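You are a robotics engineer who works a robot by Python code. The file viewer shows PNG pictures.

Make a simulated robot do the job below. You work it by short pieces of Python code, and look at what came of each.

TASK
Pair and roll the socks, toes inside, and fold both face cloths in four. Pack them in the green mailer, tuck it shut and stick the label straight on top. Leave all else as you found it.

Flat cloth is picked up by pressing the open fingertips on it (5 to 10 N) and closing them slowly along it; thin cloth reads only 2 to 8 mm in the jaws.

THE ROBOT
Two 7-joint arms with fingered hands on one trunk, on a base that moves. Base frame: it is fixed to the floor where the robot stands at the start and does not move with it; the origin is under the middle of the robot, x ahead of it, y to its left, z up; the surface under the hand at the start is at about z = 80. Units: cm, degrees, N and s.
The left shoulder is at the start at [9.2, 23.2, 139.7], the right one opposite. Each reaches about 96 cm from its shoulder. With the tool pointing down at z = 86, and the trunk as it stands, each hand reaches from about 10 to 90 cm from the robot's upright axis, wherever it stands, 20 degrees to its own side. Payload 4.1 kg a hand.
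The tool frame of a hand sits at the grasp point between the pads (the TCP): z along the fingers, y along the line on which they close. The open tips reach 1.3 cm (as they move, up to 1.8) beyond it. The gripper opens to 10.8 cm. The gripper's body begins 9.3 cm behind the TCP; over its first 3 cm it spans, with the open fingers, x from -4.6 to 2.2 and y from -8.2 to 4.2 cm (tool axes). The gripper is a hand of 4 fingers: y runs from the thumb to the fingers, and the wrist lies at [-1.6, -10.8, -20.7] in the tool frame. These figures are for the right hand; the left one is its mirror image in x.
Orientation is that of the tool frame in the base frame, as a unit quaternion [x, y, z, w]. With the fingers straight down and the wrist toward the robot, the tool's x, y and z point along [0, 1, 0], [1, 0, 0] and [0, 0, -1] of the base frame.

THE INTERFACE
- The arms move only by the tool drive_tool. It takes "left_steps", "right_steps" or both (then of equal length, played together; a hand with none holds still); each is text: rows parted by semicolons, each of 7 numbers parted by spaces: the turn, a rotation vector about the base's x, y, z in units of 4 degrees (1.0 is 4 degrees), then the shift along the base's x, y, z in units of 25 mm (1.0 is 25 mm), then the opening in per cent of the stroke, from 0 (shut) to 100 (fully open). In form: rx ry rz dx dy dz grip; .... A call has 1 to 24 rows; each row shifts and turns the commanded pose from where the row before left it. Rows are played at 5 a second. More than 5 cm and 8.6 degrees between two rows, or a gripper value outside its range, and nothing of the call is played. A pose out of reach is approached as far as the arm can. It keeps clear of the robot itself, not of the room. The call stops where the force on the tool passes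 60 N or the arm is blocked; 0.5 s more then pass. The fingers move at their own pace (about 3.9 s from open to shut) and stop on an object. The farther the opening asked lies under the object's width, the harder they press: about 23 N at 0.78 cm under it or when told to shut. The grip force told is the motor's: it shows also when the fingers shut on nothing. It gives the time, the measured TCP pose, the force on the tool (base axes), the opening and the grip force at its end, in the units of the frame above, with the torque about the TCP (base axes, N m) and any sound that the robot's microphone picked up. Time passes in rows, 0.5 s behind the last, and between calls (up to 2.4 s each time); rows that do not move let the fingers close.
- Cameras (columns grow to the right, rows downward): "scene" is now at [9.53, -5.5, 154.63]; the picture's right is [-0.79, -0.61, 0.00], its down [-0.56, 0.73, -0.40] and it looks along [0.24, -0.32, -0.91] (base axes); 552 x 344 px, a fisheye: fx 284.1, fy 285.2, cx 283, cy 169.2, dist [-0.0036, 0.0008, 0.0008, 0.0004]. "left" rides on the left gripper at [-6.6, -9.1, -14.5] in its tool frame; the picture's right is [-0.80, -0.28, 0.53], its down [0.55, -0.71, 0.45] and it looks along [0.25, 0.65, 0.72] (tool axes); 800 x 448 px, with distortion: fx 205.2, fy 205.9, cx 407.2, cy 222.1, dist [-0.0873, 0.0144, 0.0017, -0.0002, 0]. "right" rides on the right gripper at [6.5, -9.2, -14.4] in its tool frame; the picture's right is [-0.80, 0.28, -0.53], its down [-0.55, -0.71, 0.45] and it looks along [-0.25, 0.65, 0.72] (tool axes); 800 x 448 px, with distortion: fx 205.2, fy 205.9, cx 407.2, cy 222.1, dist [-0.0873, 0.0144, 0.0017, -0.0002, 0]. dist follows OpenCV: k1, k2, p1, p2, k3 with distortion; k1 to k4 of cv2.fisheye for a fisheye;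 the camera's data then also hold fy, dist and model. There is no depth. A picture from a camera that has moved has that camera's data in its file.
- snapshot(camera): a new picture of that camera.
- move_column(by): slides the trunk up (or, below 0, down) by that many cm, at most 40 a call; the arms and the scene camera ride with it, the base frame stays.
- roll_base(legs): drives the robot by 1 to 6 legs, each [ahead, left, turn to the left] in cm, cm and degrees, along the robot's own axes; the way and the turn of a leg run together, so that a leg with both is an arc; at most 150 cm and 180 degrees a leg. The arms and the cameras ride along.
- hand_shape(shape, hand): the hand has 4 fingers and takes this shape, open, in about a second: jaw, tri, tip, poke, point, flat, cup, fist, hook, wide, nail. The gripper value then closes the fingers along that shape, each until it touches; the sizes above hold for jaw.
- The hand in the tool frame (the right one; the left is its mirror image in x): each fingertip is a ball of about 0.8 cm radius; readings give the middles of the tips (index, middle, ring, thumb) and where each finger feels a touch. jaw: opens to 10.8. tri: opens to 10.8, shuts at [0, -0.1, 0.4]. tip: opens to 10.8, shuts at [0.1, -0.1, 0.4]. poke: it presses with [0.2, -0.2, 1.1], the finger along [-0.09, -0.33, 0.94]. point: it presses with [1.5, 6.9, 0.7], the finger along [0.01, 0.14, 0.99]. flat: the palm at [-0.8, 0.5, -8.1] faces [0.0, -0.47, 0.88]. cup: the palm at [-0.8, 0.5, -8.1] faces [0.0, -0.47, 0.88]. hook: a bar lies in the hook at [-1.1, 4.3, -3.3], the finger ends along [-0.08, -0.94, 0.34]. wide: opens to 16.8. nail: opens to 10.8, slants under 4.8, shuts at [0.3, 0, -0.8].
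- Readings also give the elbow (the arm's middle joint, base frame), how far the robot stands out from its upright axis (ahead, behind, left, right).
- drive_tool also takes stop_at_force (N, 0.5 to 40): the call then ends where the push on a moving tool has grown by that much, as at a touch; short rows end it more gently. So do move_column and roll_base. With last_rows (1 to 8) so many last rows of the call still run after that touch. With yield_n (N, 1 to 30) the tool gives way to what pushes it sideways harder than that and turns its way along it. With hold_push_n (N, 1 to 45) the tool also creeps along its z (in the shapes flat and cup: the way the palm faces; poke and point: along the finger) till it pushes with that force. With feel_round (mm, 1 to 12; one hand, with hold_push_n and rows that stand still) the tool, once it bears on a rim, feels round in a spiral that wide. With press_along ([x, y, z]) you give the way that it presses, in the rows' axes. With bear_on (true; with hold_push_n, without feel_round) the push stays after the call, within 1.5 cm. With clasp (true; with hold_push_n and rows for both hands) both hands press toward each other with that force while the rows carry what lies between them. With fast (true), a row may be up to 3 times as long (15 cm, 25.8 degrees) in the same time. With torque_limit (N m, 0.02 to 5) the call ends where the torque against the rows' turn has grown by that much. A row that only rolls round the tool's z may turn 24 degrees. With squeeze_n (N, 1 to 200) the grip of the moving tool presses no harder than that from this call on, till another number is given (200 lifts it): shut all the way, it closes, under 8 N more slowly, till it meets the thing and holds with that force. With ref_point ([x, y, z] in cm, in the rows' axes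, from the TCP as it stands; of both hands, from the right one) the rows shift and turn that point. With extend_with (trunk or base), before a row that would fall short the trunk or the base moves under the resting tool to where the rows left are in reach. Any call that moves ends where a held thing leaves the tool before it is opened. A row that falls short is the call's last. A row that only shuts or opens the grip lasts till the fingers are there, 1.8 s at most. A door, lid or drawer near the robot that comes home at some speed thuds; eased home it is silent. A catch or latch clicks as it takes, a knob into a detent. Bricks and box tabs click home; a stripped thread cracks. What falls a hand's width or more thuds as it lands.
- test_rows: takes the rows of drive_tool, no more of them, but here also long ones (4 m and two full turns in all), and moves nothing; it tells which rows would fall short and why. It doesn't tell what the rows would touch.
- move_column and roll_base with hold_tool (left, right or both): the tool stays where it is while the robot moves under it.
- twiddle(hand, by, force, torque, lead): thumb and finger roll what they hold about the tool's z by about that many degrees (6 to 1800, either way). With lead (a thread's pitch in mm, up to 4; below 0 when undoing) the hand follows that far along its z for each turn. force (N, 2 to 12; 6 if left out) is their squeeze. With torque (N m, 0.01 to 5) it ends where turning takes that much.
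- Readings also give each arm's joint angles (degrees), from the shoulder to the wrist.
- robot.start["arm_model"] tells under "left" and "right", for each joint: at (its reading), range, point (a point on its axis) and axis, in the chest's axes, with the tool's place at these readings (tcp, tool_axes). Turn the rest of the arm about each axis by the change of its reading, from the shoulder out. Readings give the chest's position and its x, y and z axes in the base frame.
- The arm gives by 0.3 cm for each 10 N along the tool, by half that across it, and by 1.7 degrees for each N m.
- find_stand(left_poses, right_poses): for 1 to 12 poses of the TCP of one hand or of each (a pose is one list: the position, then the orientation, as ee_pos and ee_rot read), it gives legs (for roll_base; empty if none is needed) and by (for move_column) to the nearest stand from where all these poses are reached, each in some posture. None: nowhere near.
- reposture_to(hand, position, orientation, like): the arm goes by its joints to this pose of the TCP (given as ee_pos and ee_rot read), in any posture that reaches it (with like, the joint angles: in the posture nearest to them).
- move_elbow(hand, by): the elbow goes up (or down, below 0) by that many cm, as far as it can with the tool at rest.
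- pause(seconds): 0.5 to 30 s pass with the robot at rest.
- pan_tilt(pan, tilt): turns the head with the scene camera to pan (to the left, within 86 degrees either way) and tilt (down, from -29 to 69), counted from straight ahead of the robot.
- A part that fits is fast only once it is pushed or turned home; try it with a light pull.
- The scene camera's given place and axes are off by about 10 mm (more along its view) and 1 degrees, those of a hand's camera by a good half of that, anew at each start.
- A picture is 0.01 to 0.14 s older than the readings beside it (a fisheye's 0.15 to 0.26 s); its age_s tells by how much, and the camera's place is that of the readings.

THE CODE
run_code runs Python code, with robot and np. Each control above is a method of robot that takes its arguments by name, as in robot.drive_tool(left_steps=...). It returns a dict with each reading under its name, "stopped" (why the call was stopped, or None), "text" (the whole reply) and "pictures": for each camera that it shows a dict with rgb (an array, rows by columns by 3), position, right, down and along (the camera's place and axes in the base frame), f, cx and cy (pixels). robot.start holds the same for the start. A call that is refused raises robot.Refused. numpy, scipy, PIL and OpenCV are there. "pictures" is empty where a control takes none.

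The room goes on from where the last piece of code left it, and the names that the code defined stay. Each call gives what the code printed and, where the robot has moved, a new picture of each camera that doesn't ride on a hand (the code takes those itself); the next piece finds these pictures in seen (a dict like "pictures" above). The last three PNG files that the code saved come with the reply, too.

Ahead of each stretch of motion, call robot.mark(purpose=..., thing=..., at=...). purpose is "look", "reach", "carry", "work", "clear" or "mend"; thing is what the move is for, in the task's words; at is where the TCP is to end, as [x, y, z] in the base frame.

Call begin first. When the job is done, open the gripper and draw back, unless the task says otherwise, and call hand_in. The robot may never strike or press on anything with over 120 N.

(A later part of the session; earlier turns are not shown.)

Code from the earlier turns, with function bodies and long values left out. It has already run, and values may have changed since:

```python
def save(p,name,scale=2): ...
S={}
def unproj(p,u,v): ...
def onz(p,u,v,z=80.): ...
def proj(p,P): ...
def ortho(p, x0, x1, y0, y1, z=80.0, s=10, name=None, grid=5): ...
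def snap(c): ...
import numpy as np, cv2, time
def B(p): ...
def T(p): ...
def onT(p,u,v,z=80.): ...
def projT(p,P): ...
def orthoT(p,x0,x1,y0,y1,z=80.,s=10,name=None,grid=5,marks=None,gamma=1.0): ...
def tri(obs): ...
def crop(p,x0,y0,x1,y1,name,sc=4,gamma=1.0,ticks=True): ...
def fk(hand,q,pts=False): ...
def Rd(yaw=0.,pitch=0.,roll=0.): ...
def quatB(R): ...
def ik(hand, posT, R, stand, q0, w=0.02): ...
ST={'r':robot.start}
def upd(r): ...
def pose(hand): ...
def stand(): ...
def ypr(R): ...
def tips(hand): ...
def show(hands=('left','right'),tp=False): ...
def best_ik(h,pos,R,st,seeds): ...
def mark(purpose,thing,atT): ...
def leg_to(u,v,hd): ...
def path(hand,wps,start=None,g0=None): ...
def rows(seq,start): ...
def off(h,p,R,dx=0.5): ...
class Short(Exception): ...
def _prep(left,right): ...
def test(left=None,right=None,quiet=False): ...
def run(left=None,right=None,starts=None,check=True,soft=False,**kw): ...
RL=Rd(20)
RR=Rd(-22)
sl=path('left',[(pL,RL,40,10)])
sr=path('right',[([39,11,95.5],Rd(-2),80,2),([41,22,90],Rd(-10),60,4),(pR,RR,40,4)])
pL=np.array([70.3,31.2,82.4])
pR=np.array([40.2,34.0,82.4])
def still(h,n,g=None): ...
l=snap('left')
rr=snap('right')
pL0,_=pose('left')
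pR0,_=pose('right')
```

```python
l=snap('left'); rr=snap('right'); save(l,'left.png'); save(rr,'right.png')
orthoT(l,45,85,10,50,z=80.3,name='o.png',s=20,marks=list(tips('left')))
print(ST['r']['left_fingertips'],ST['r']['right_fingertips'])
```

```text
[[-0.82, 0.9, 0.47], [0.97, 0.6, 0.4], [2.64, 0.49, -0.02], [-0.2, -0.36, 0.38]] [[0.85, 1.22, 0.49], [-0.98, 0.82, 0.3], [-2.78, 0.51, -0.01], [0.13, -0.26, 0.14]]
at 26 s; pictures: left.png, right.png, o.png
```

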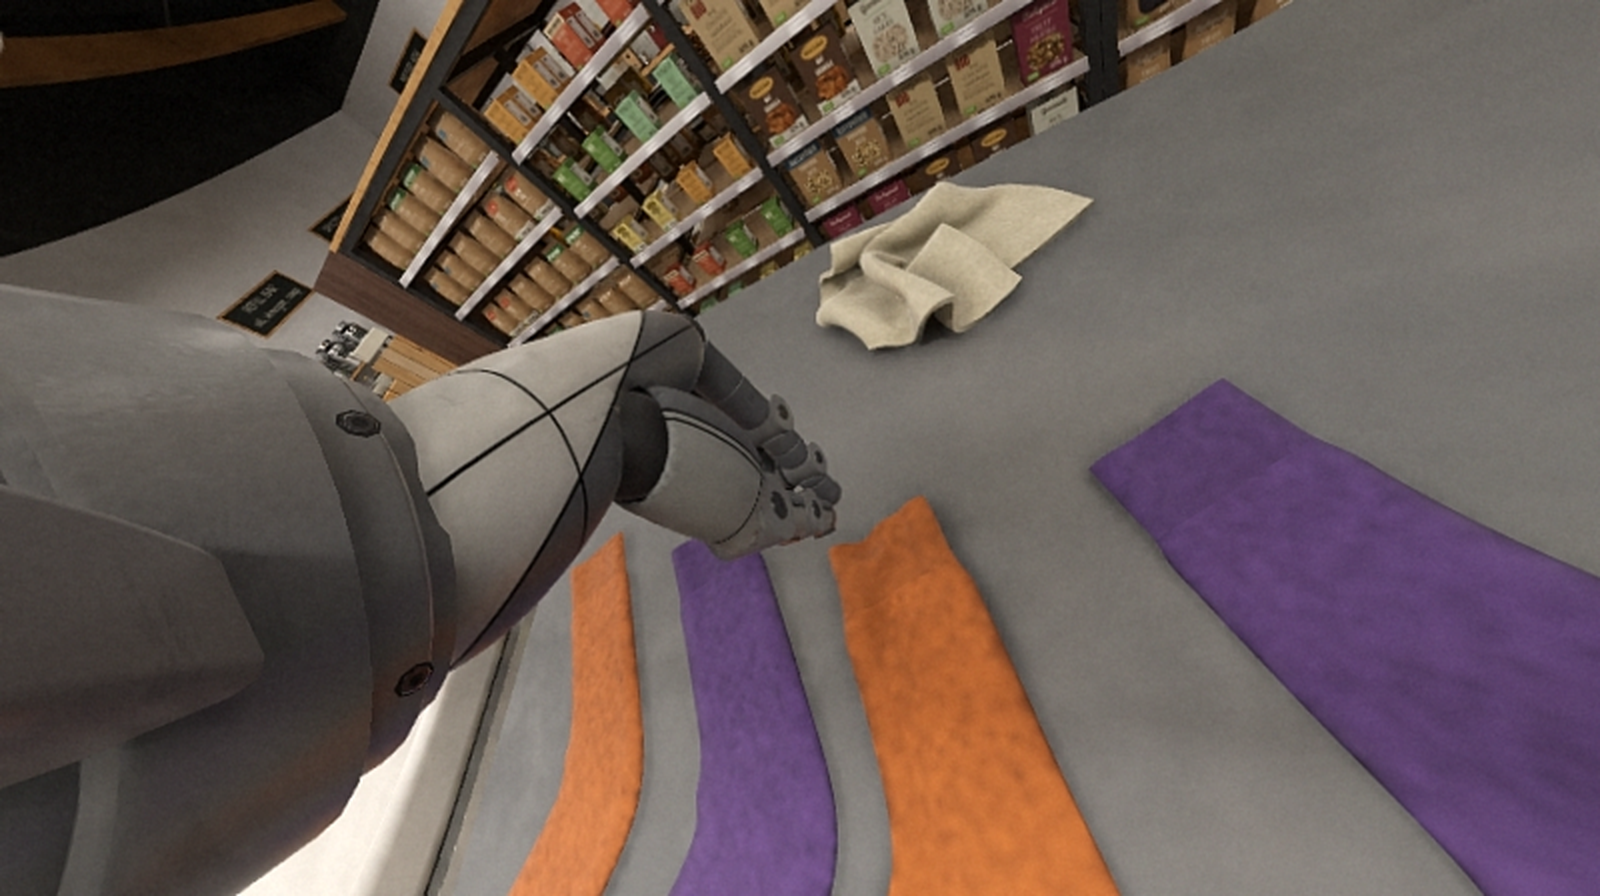

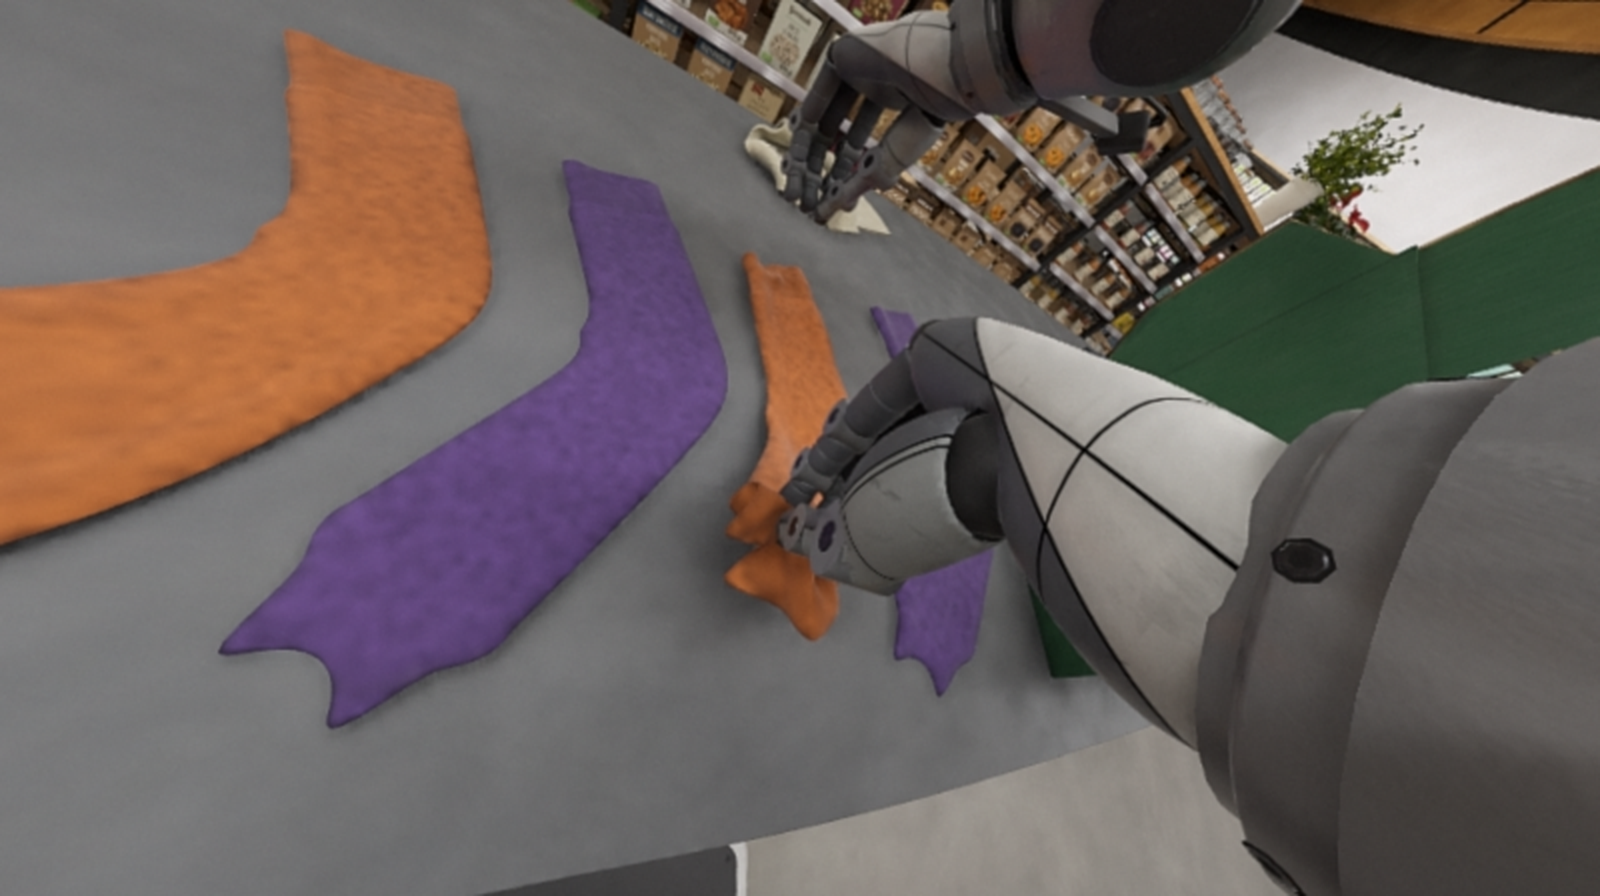

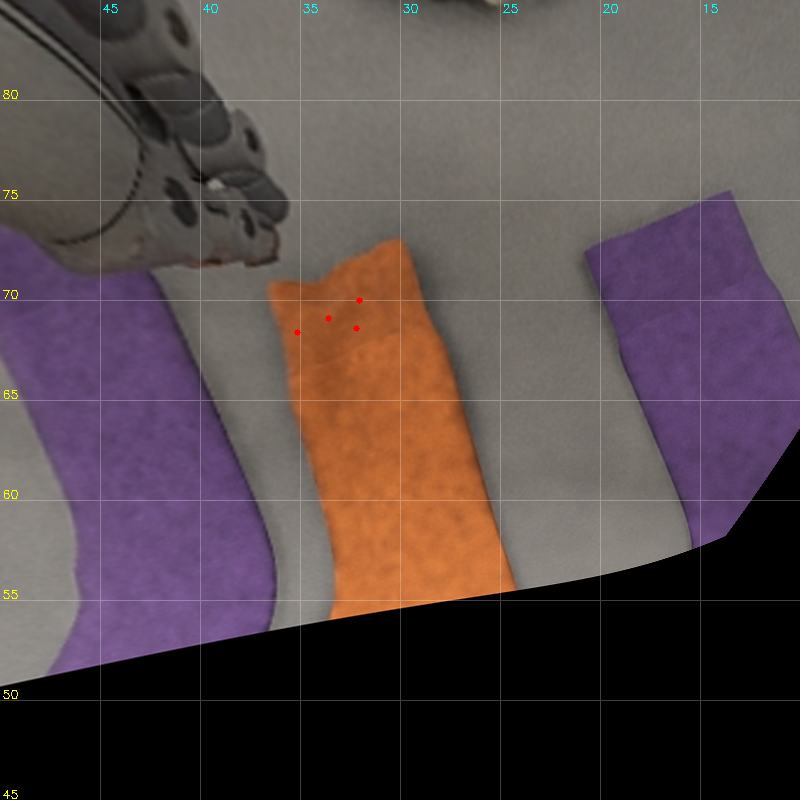

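```python
RL=Rd(15)
mark('mend','orange sock',[66.8,31,81.4])
pR1,_=pose('right')
run(path('left',[([67.2,31.3,85],RL,62,6),([66.7,31.0,82.2],RL,62,4)]),path('right',[(pR1+[1,-0.5,-3],RR,0,10)]))
r=run(still('left',7),check=False,hold_push_n=8); show(tp=True)
p,R=pose('left')
r=run(path('left',[(p-2.6*R[:,1],None,0,16),(None,None,0,3)]),check=False,hold_push_n=8); show(tp=True)
l=snap('left'); rr=snap('right'); crop(l,280,130,600,400,'left.png'); crop(rr,250,80,570,380,'right.png')
```

```text
t 30.7 stopped None stand [  1.14  35.56  -0.4  136.36]
  left [66.79 30.85 81.42] ypr [14.9  0.2  0.1] F [-3.3 -0.7  9. ] w 6.85 gf 0.0 q [  78.    4. -113.   51. -126.   53.  -73.]
    tips [[70.92, 31.01, 80.98], [70.53, 32.87, 81.1], [70.11, 34.53, 81.43], [62.71, 30.11, 81.13]]
  right [42.54 34.66 85.61] ypr [-22.   -0.2   0.1] F [ 0.1  0.8 -0.6] w 0.03 gf 22.6 q [  53.   21. -107.  116.   17. -104.  140.]
    tips [[43.93, 34.77, 85.21], [42.94, 33.45, 85.31], [41.95, 31.97, 85.55], [42.39, 34.91, 85.43]]
   * left_mean force: [-1.33, 0.37, 3.86]
   * right_mean force: [0.46, 0.68, -0.72]
   * left joints allow a turn about the tool's z of: [110.0, -40.0]
t 35.1 stopped None stand [  1.18  35.57  -0.4  136.35]
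  left [64.44 30.11 81.39] ypr [15.1  0.2  0. ] F [2.  1.1 9.1] w 0.69 gf 22.6 q [  79.    4. -114.   56. -127.   55.  -68.]
    tips [[65.91, 29.6, 81.05], [65.28, 31.37, 81.14], [64.38, 32.91, 81.32], [64.28, 29.93, 81.39]]
  right [42.57 34.68 85.61] ypr [-22.   -0.2   0.1] F [-0.5  1.1 -0.9] w 0.03 gf 23.3 q [  53.   21. -107.  116.   17. -104.  140.]
    tips [[43.96, 34.78, 85.21], [42.96, 33.46, 85.31], [41.98, 31.98, 85.55], [42.41, 34.92, 85.43]]
   * left_mean force: [2.49, 1.48, 8.51]
   * right_mean force: [0.04, 1.2, -0.73]
   * left joints allow a turn about the tool's z of: [120.0, -50.0]
at 35 s; pictures: scene, left.png, right.png
```

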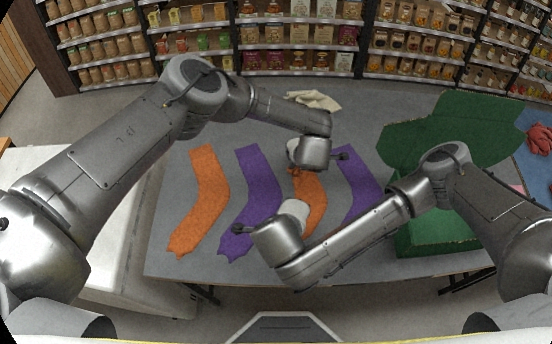

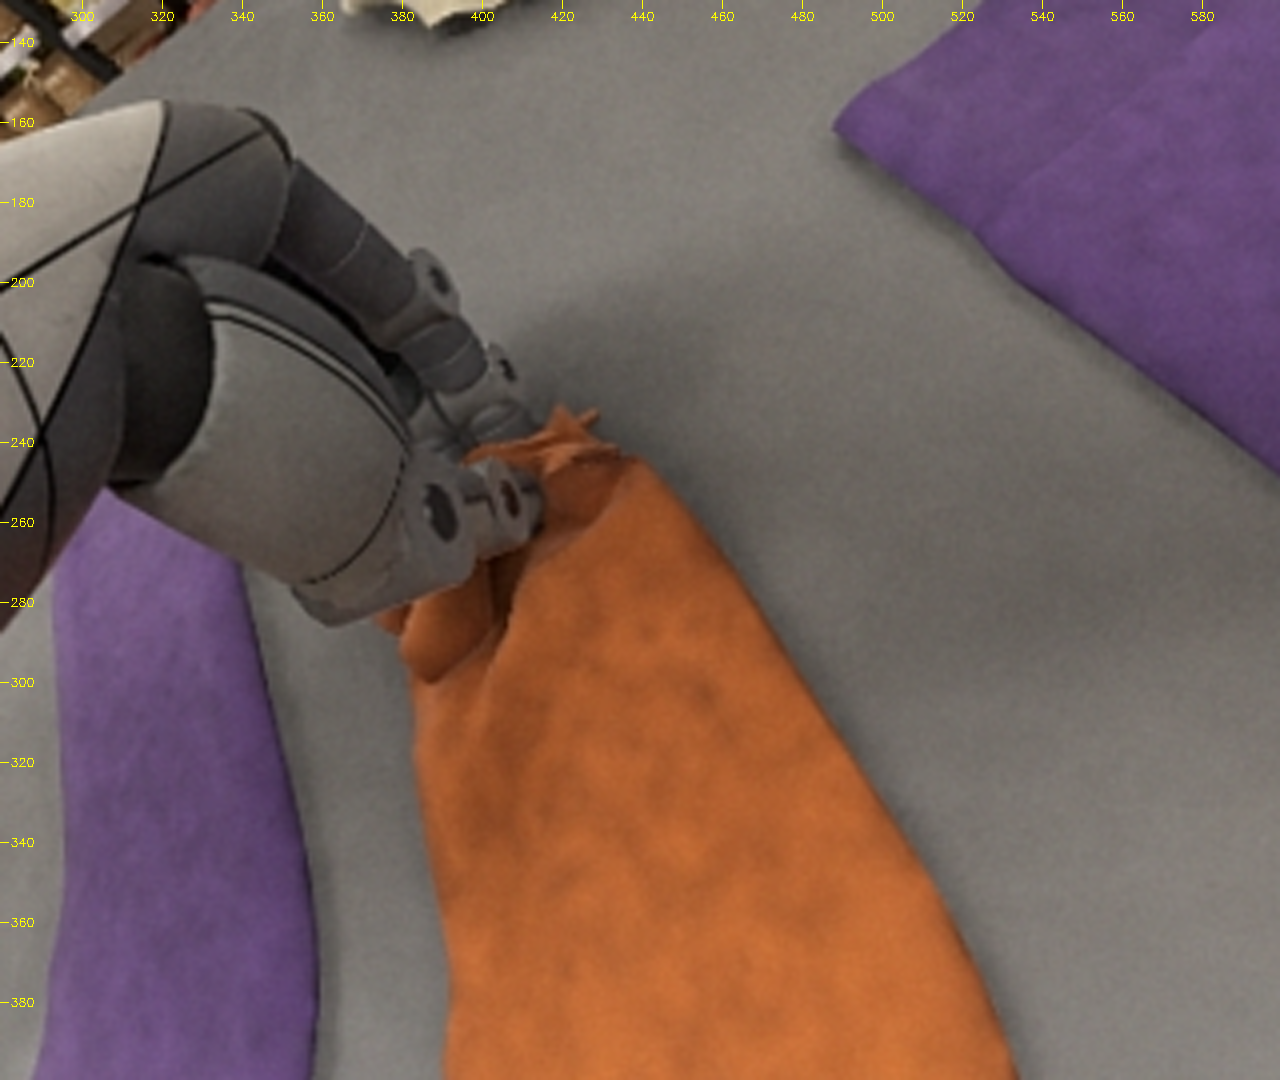

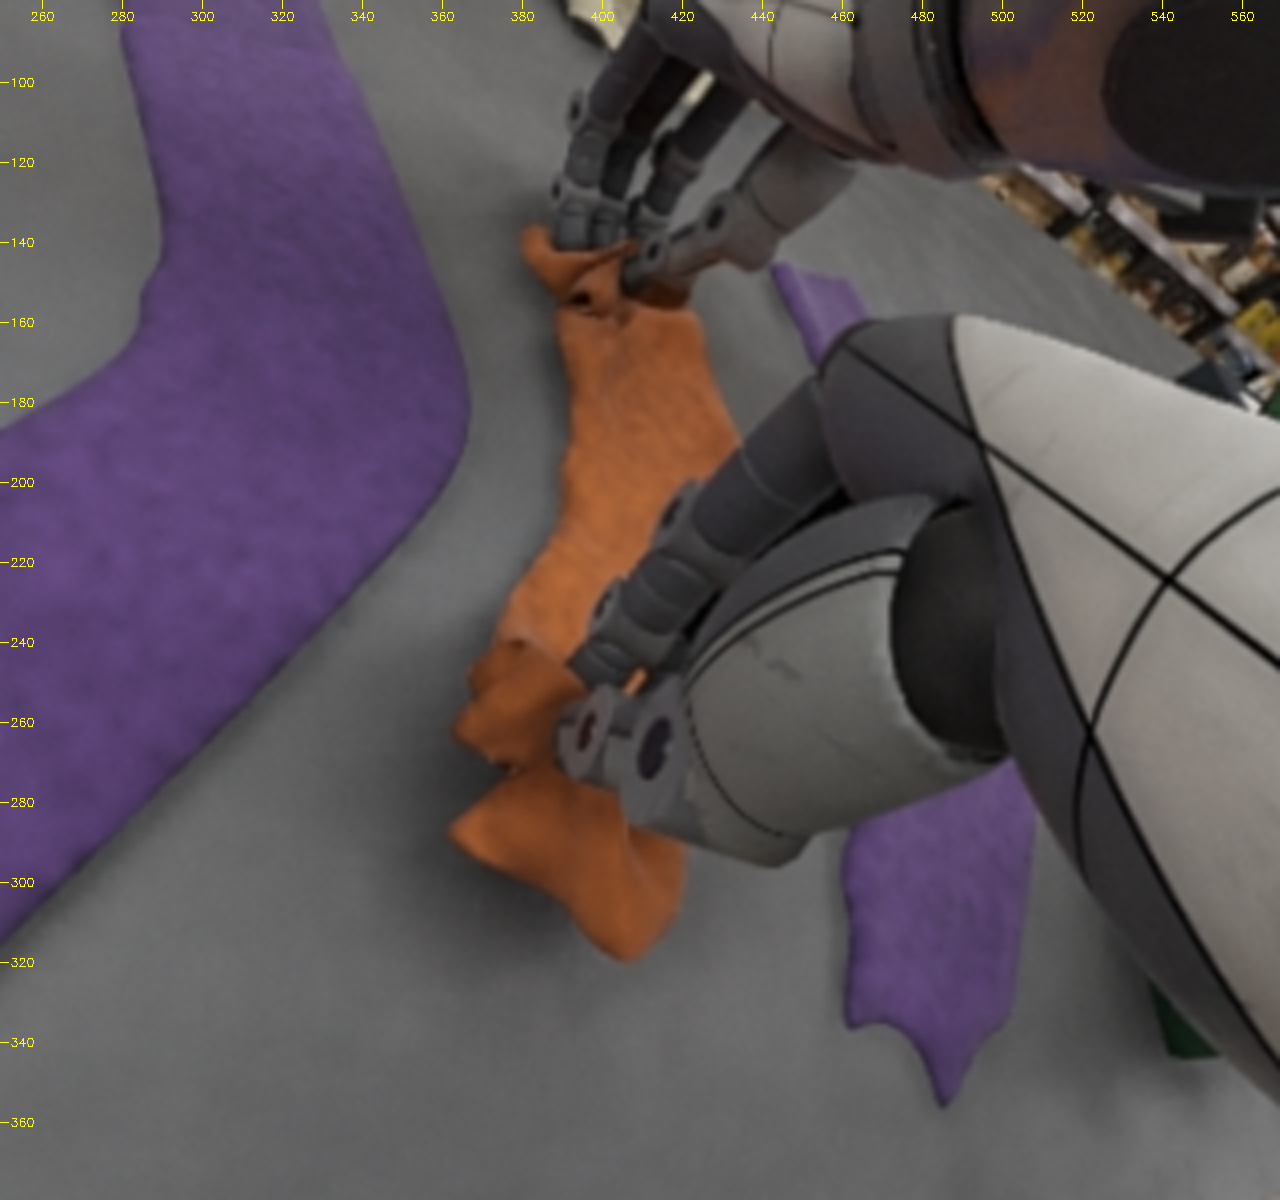

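```python
mark('carry','orange sock',[41.8,65,82.5])
run(path('left',[([64.3,30.2,85.5],RL,0,5),([64.5,31,92],Rd(18),0,6)]),path('right',[([42.2,34.7,86],RR,0,5),([42,35.5,92],RR,0,6)])); show()
l=snap('left'); rr=snap('right'); save(l,'left.png'); save(rr,'right.png')
```

```text
t 37.9 stopped None stand [  1.28  35.59  -0.4  136.31]
  left [64.29 31.12 91.65] ypr [17.5 -0.1  0.1] F [-1.4 -0.1 -0.9] w 0.46 gf 22.8 q [  90.   13. -111.   72. -122.   63.  -65.]
  right [42.02 35.48 92.  ] ypr [-22.    0.3   0. ] F [-0.5  1.  -2. ] w 0.03 gf 23.2 q [  56.   21. -102.  124.   22. -113.  140.]
   * left joints allow a turn about the tool's z of: [150.0, -80.0]
   * right joints allow a turn about the tool's z of: [20.0, -110.0]
at 38 s; pictures: scene, left.png, right.png
```

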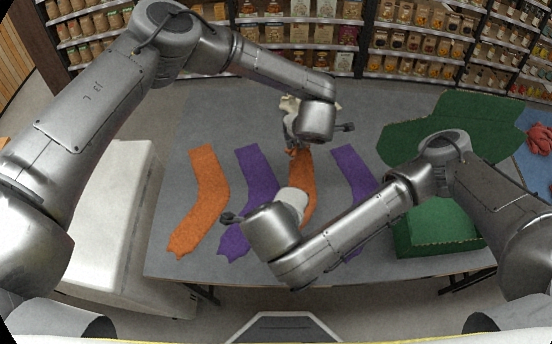

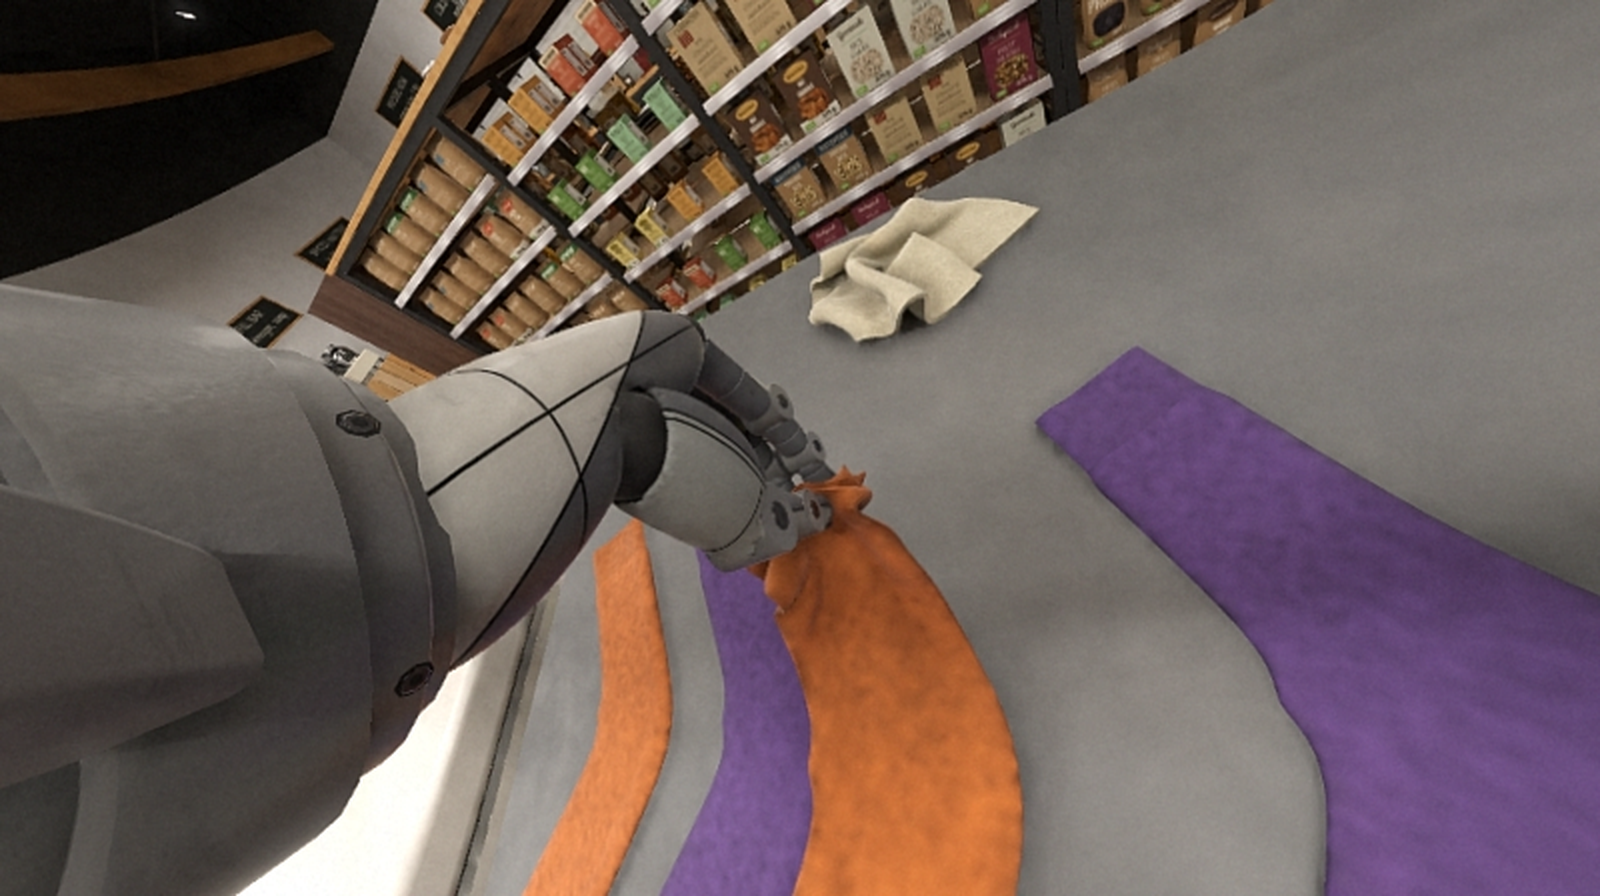

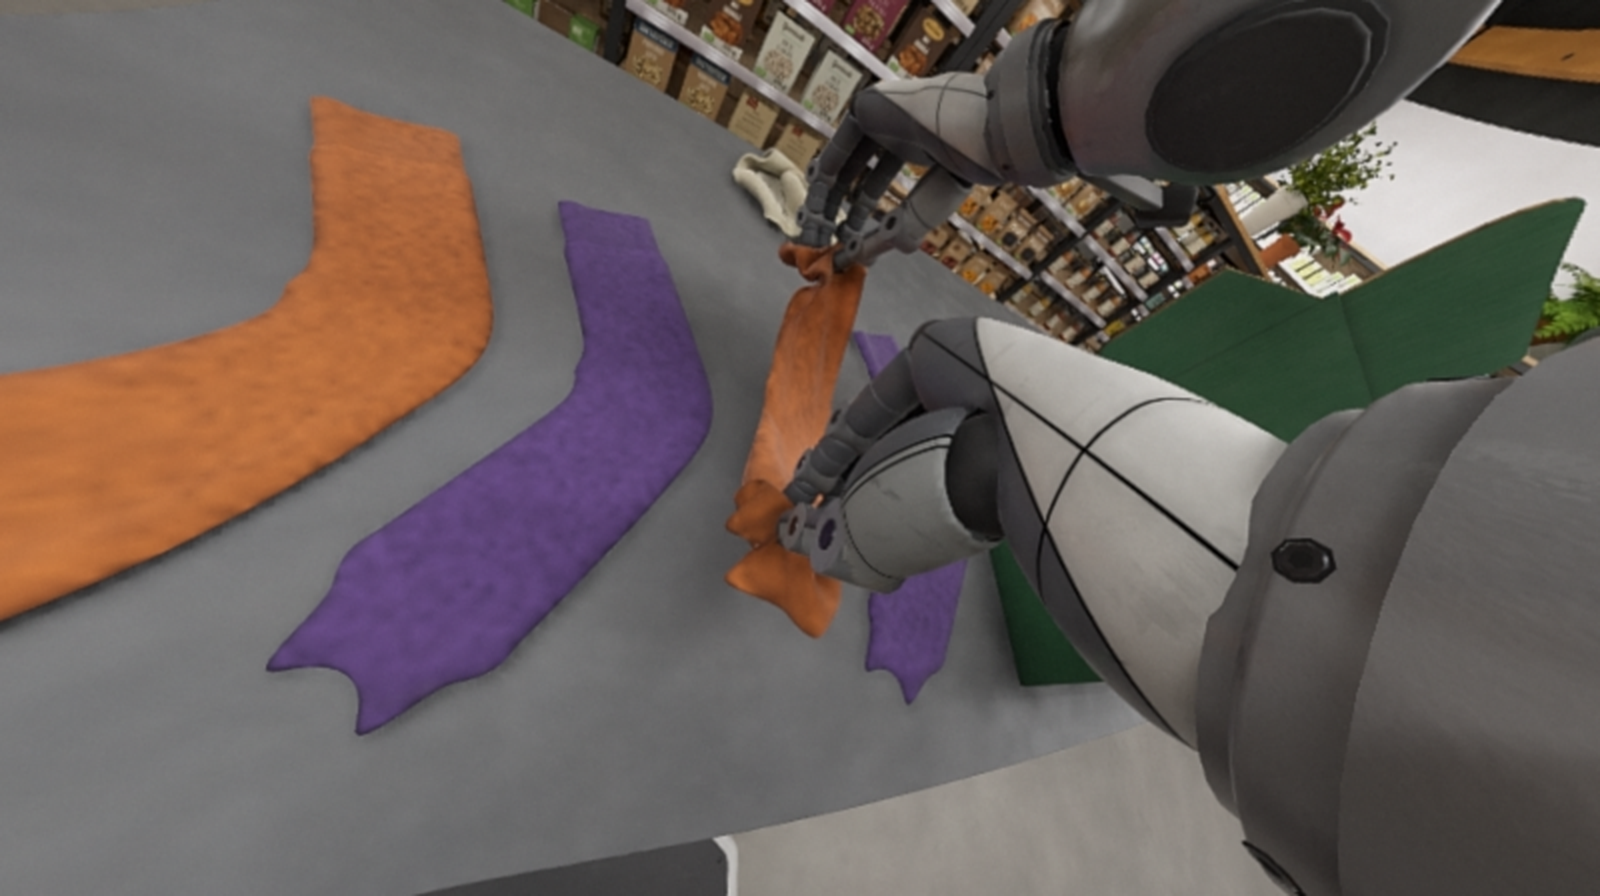

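```python
r=upd(robot.roll_base(legs=[leg_to(-1,51,0)])); show()
sl=path('left',[([64.8,54.5,89.5],Rd(20),0,6),([65.5,59,85.5],Rd(22),0,5)])
sr=path('right',[([42,58.5,89.5],Rd(-25),0,6),([41.8,63,85.5],Rd(-27),0,5)])
run(sl,sr); show()
l=snap('left'); rr=snap('right'); save(l,'left.png'); save(rr,'right.png')
p=snap('scene'); orthoT(p,25,85,30,80,name='o.png',s=14,grid=5)
```

```text
t 40.3 stopped None stand [ -0.56  50.95   0.1  136.31]
  left [62.47 46.87 91.62] ypr [18.4 -0.3 -0. ] F [-0.9 -0.1  0.1] w 0.46 gf 22.5 q [  89.   13. -110.   72. -122.   63.  -65.]
  right [40.19 51.14 92.01] ypr [-21.6   0.3   0. ] F [-0.1  0.9 -2. ] w 0.03 gf 23.1 q [  56.   21. -102.  124.   22. -113.  140.]
t 44.2 stopped None stand [ -0.54  51.08   0.1  136.32]
  left [65.51 59.07 85.56] ypr [21.9  0.  -0.2] F [-2.   1.2  0.2] w 0.46 gf 22.9 q [  82.   21. -115.   71. -128.   55.  -64.]
  right [41.86 63.03 85.5 ] ypr [-26.8   0.3  -0.1] F [-0.6 -0.7 -1.1] w 0.03 gf 23.1 q [  55.    2. -101.   96.   26. -107.  140.]
   * left joints allow a turn about the tool's z of: [140.0, -80.0]
   * right joints allow a turn about the tool's z of: [40.0, -130.0]
at 44 s; pictures: scene, left.png, right.png, o.png
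```

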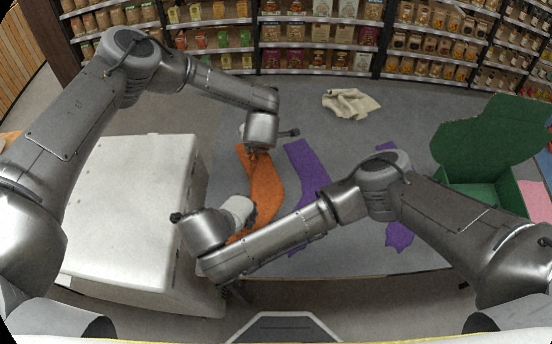

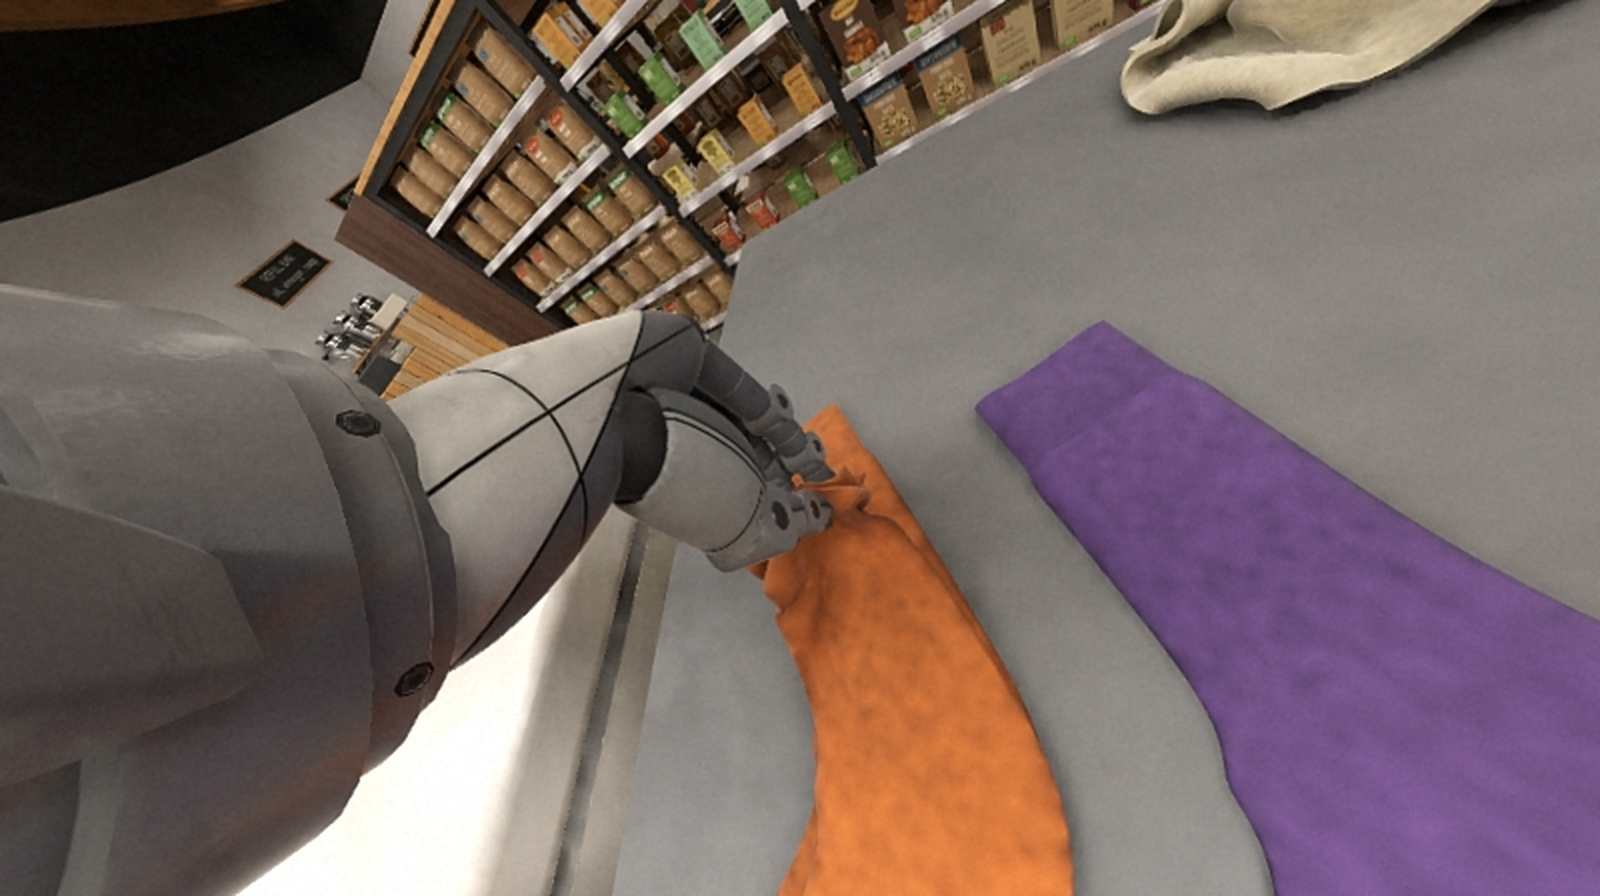

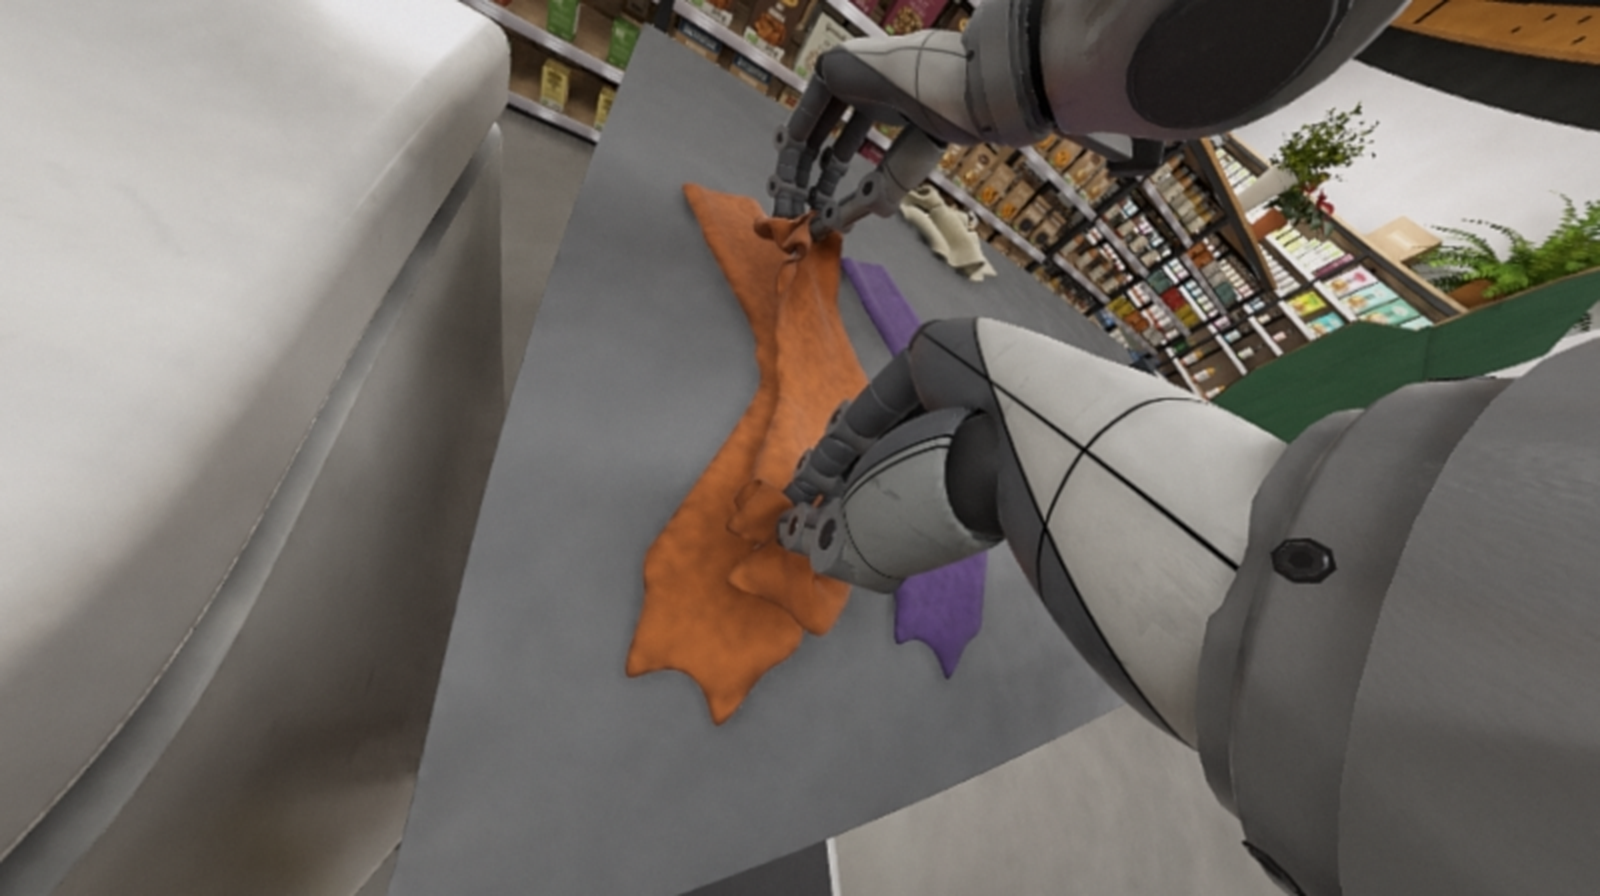

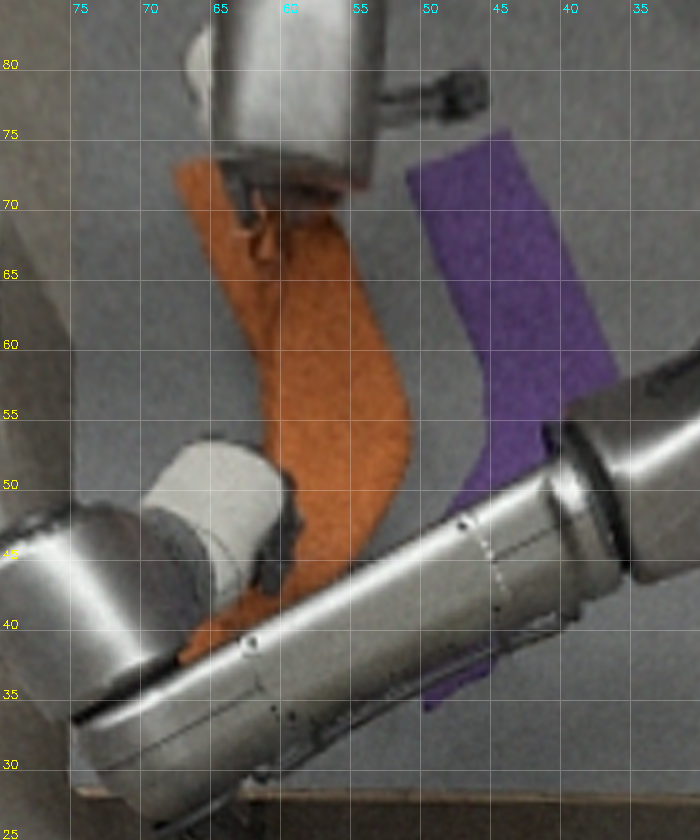

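```python
RL=Rd(23); RR=Rd(-29)
a=np.array([65.8,60.3,82.3]); b=np.array([41.7,64.7,82.3])
run(path('left',[(a,RL,0,5)]),path('right',[(b,RR,0,5)])); show()
mark('clear','orange sock',[38,66,88])
run(path('left',[(a+3.2*RL[:,1],RL,62,13),(a+3.5*RL[:,1]+[0,0,7],RL,62,4)]),path('right',[(b-2.4*RR[:,1],RR,48,13),(b-2.6*RR[:,1]+[0,0,6],RR,48,4)])); show()
l=snap('left'); rr=snap('right'); save(l,'left.png'); save(rr,'right.png')
orthoT(rr,25,80,40,80,z=80.6,name='o.png',s=18,grid=5)
```

```text
t 46.4 stopped None stand [ -0.55  51.1    0.1  136.33]
  left [65.75 60.25 82.31] ypr [22.9 -0.2 -0.1] F [-1.1 -0.6  0.4] w 0.46 gf 23.0 q [  79.   20. -116.   66. -129.   52.  -64.]
  right [41.69 64.63 82.32] ypr [-29.2  -0.2   0.1] F [-0.4  0.8  0. ] w 0.03 gf 22.9 q [  52.   -2. -102.   88.   25. -104.  141.]
   * left joints allow a turn about the tool's z of: [130.0, -70.0]
   * right joints allow a turn about the tool's z of: [50.0, -130.0]
t 50.3 stopped None stand [ -0.57  51.12   0.1  136.32]
  left [69.03 61.75 89.27] ypr [22.9  0.4  0.2] F [-0.5 -0.3 -1.6] w 6.61 gf 0.1 q [  85.   25. -114.   69. -124.   53.  -70.]
  right [39.44 65.95 88.26] ypr [-28.9  -0.3  -0. ] F [-0.6  1.1 -1.2] w 4.94 gf 0.1 q [  55.   -3.  -98.   97.   28. -113.  142.]
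   * left joints allow a turn about the tool's z of: [130.0, -70.0]
   * right joints allow a turn about the tool's z of: [30.0, -170.0]
at 50 s; pictures: scene, left.png, right.png, o.png
```

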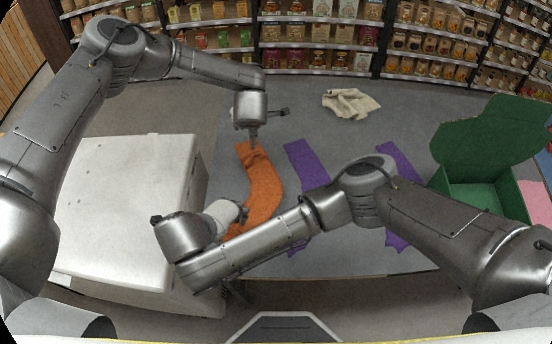

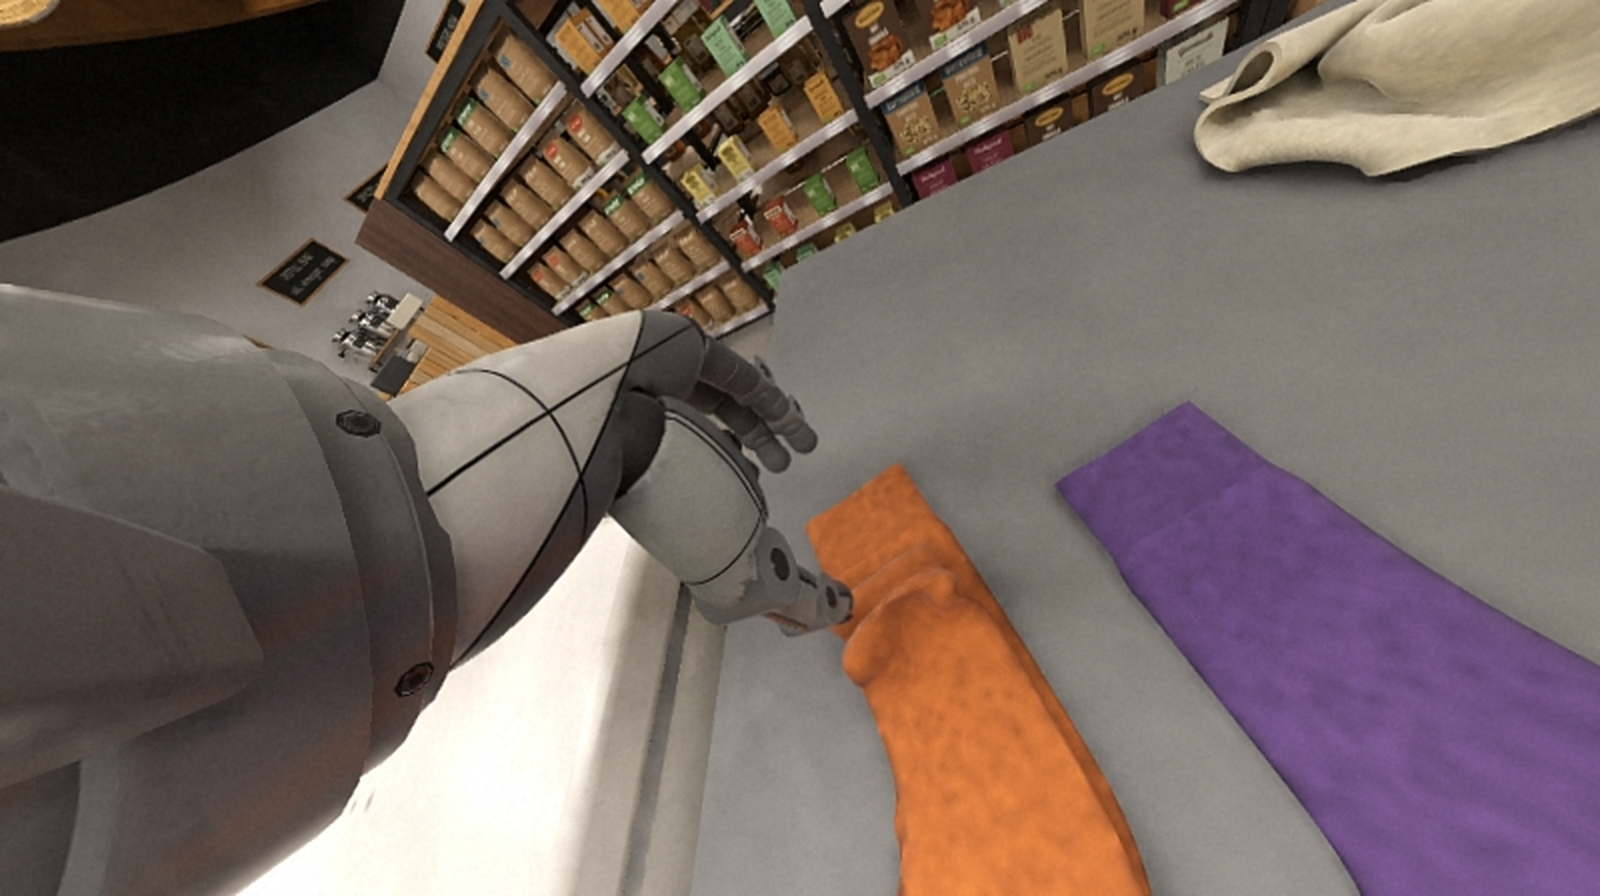

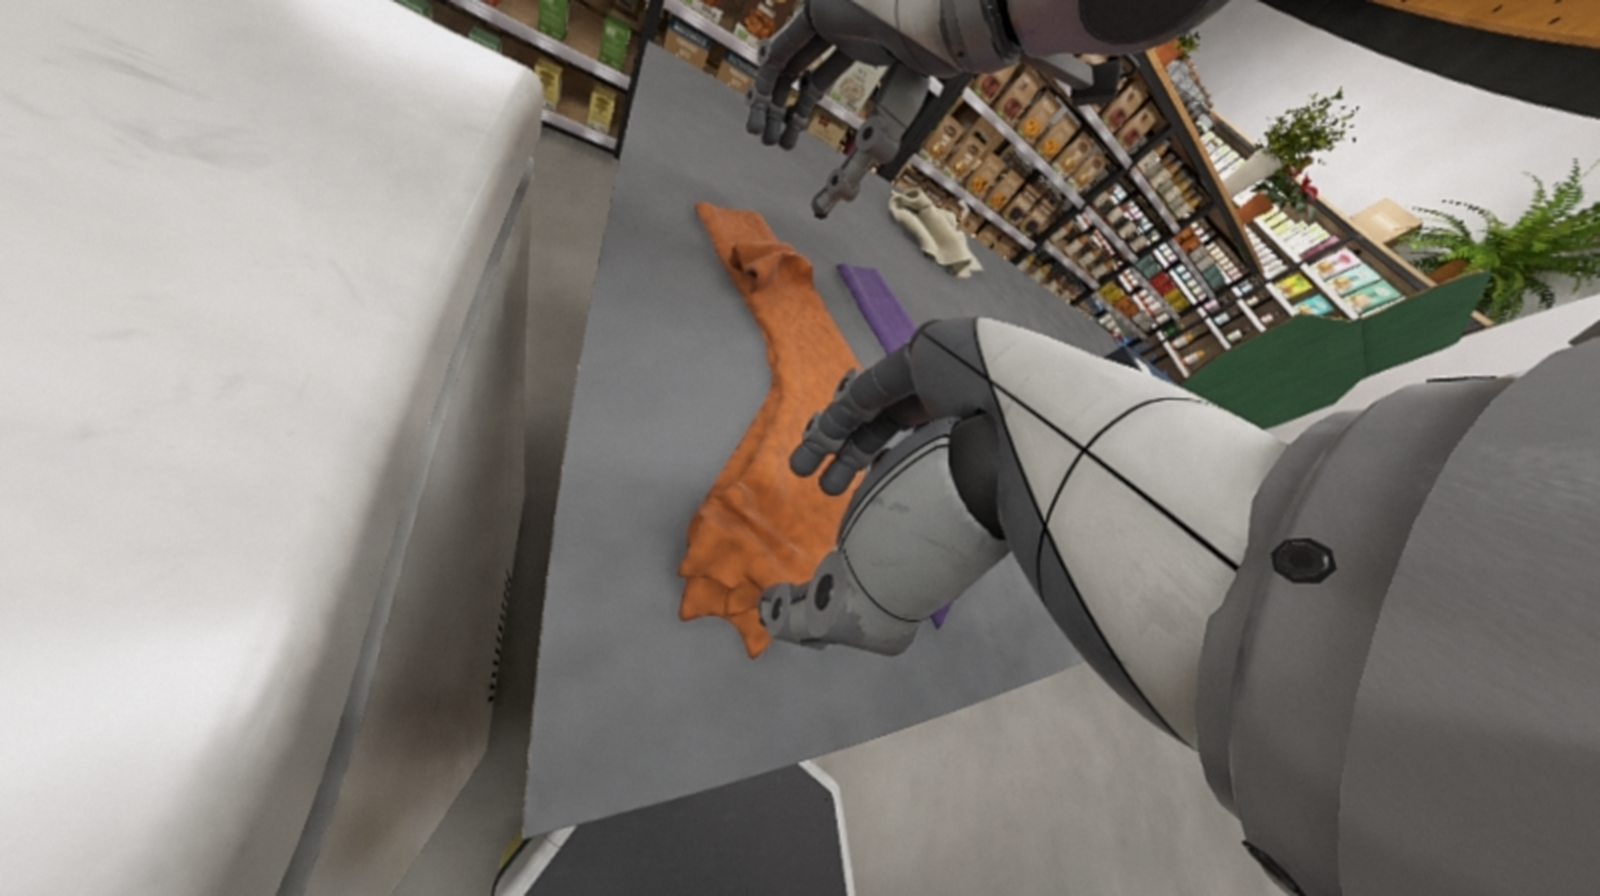

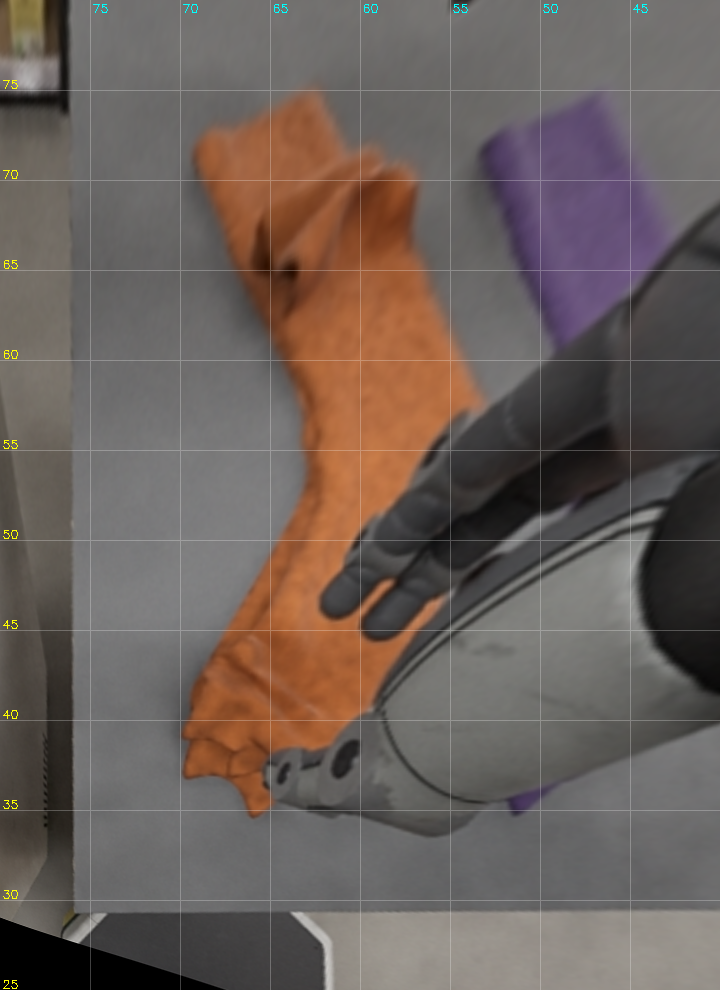

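```python
p=snap('scene')
crop(l,380,210,520,380,'left.png',sc=7); crop(rr,330,90,440,170,'right.png',sc=10)
print('cab',tri([(rr,535/2,75/2),(p,190,135),(S['s3'],152,143)]))
orthoT(l,55,80,50,75,z=81,name='o.png',s=35,grid=2.5)
```

```text
cab (array([75.1 , 82.75, 83.11]), [0.6, 0.44, 0.87])
at 50 s; pictures: left.png, right.png, o.png
```

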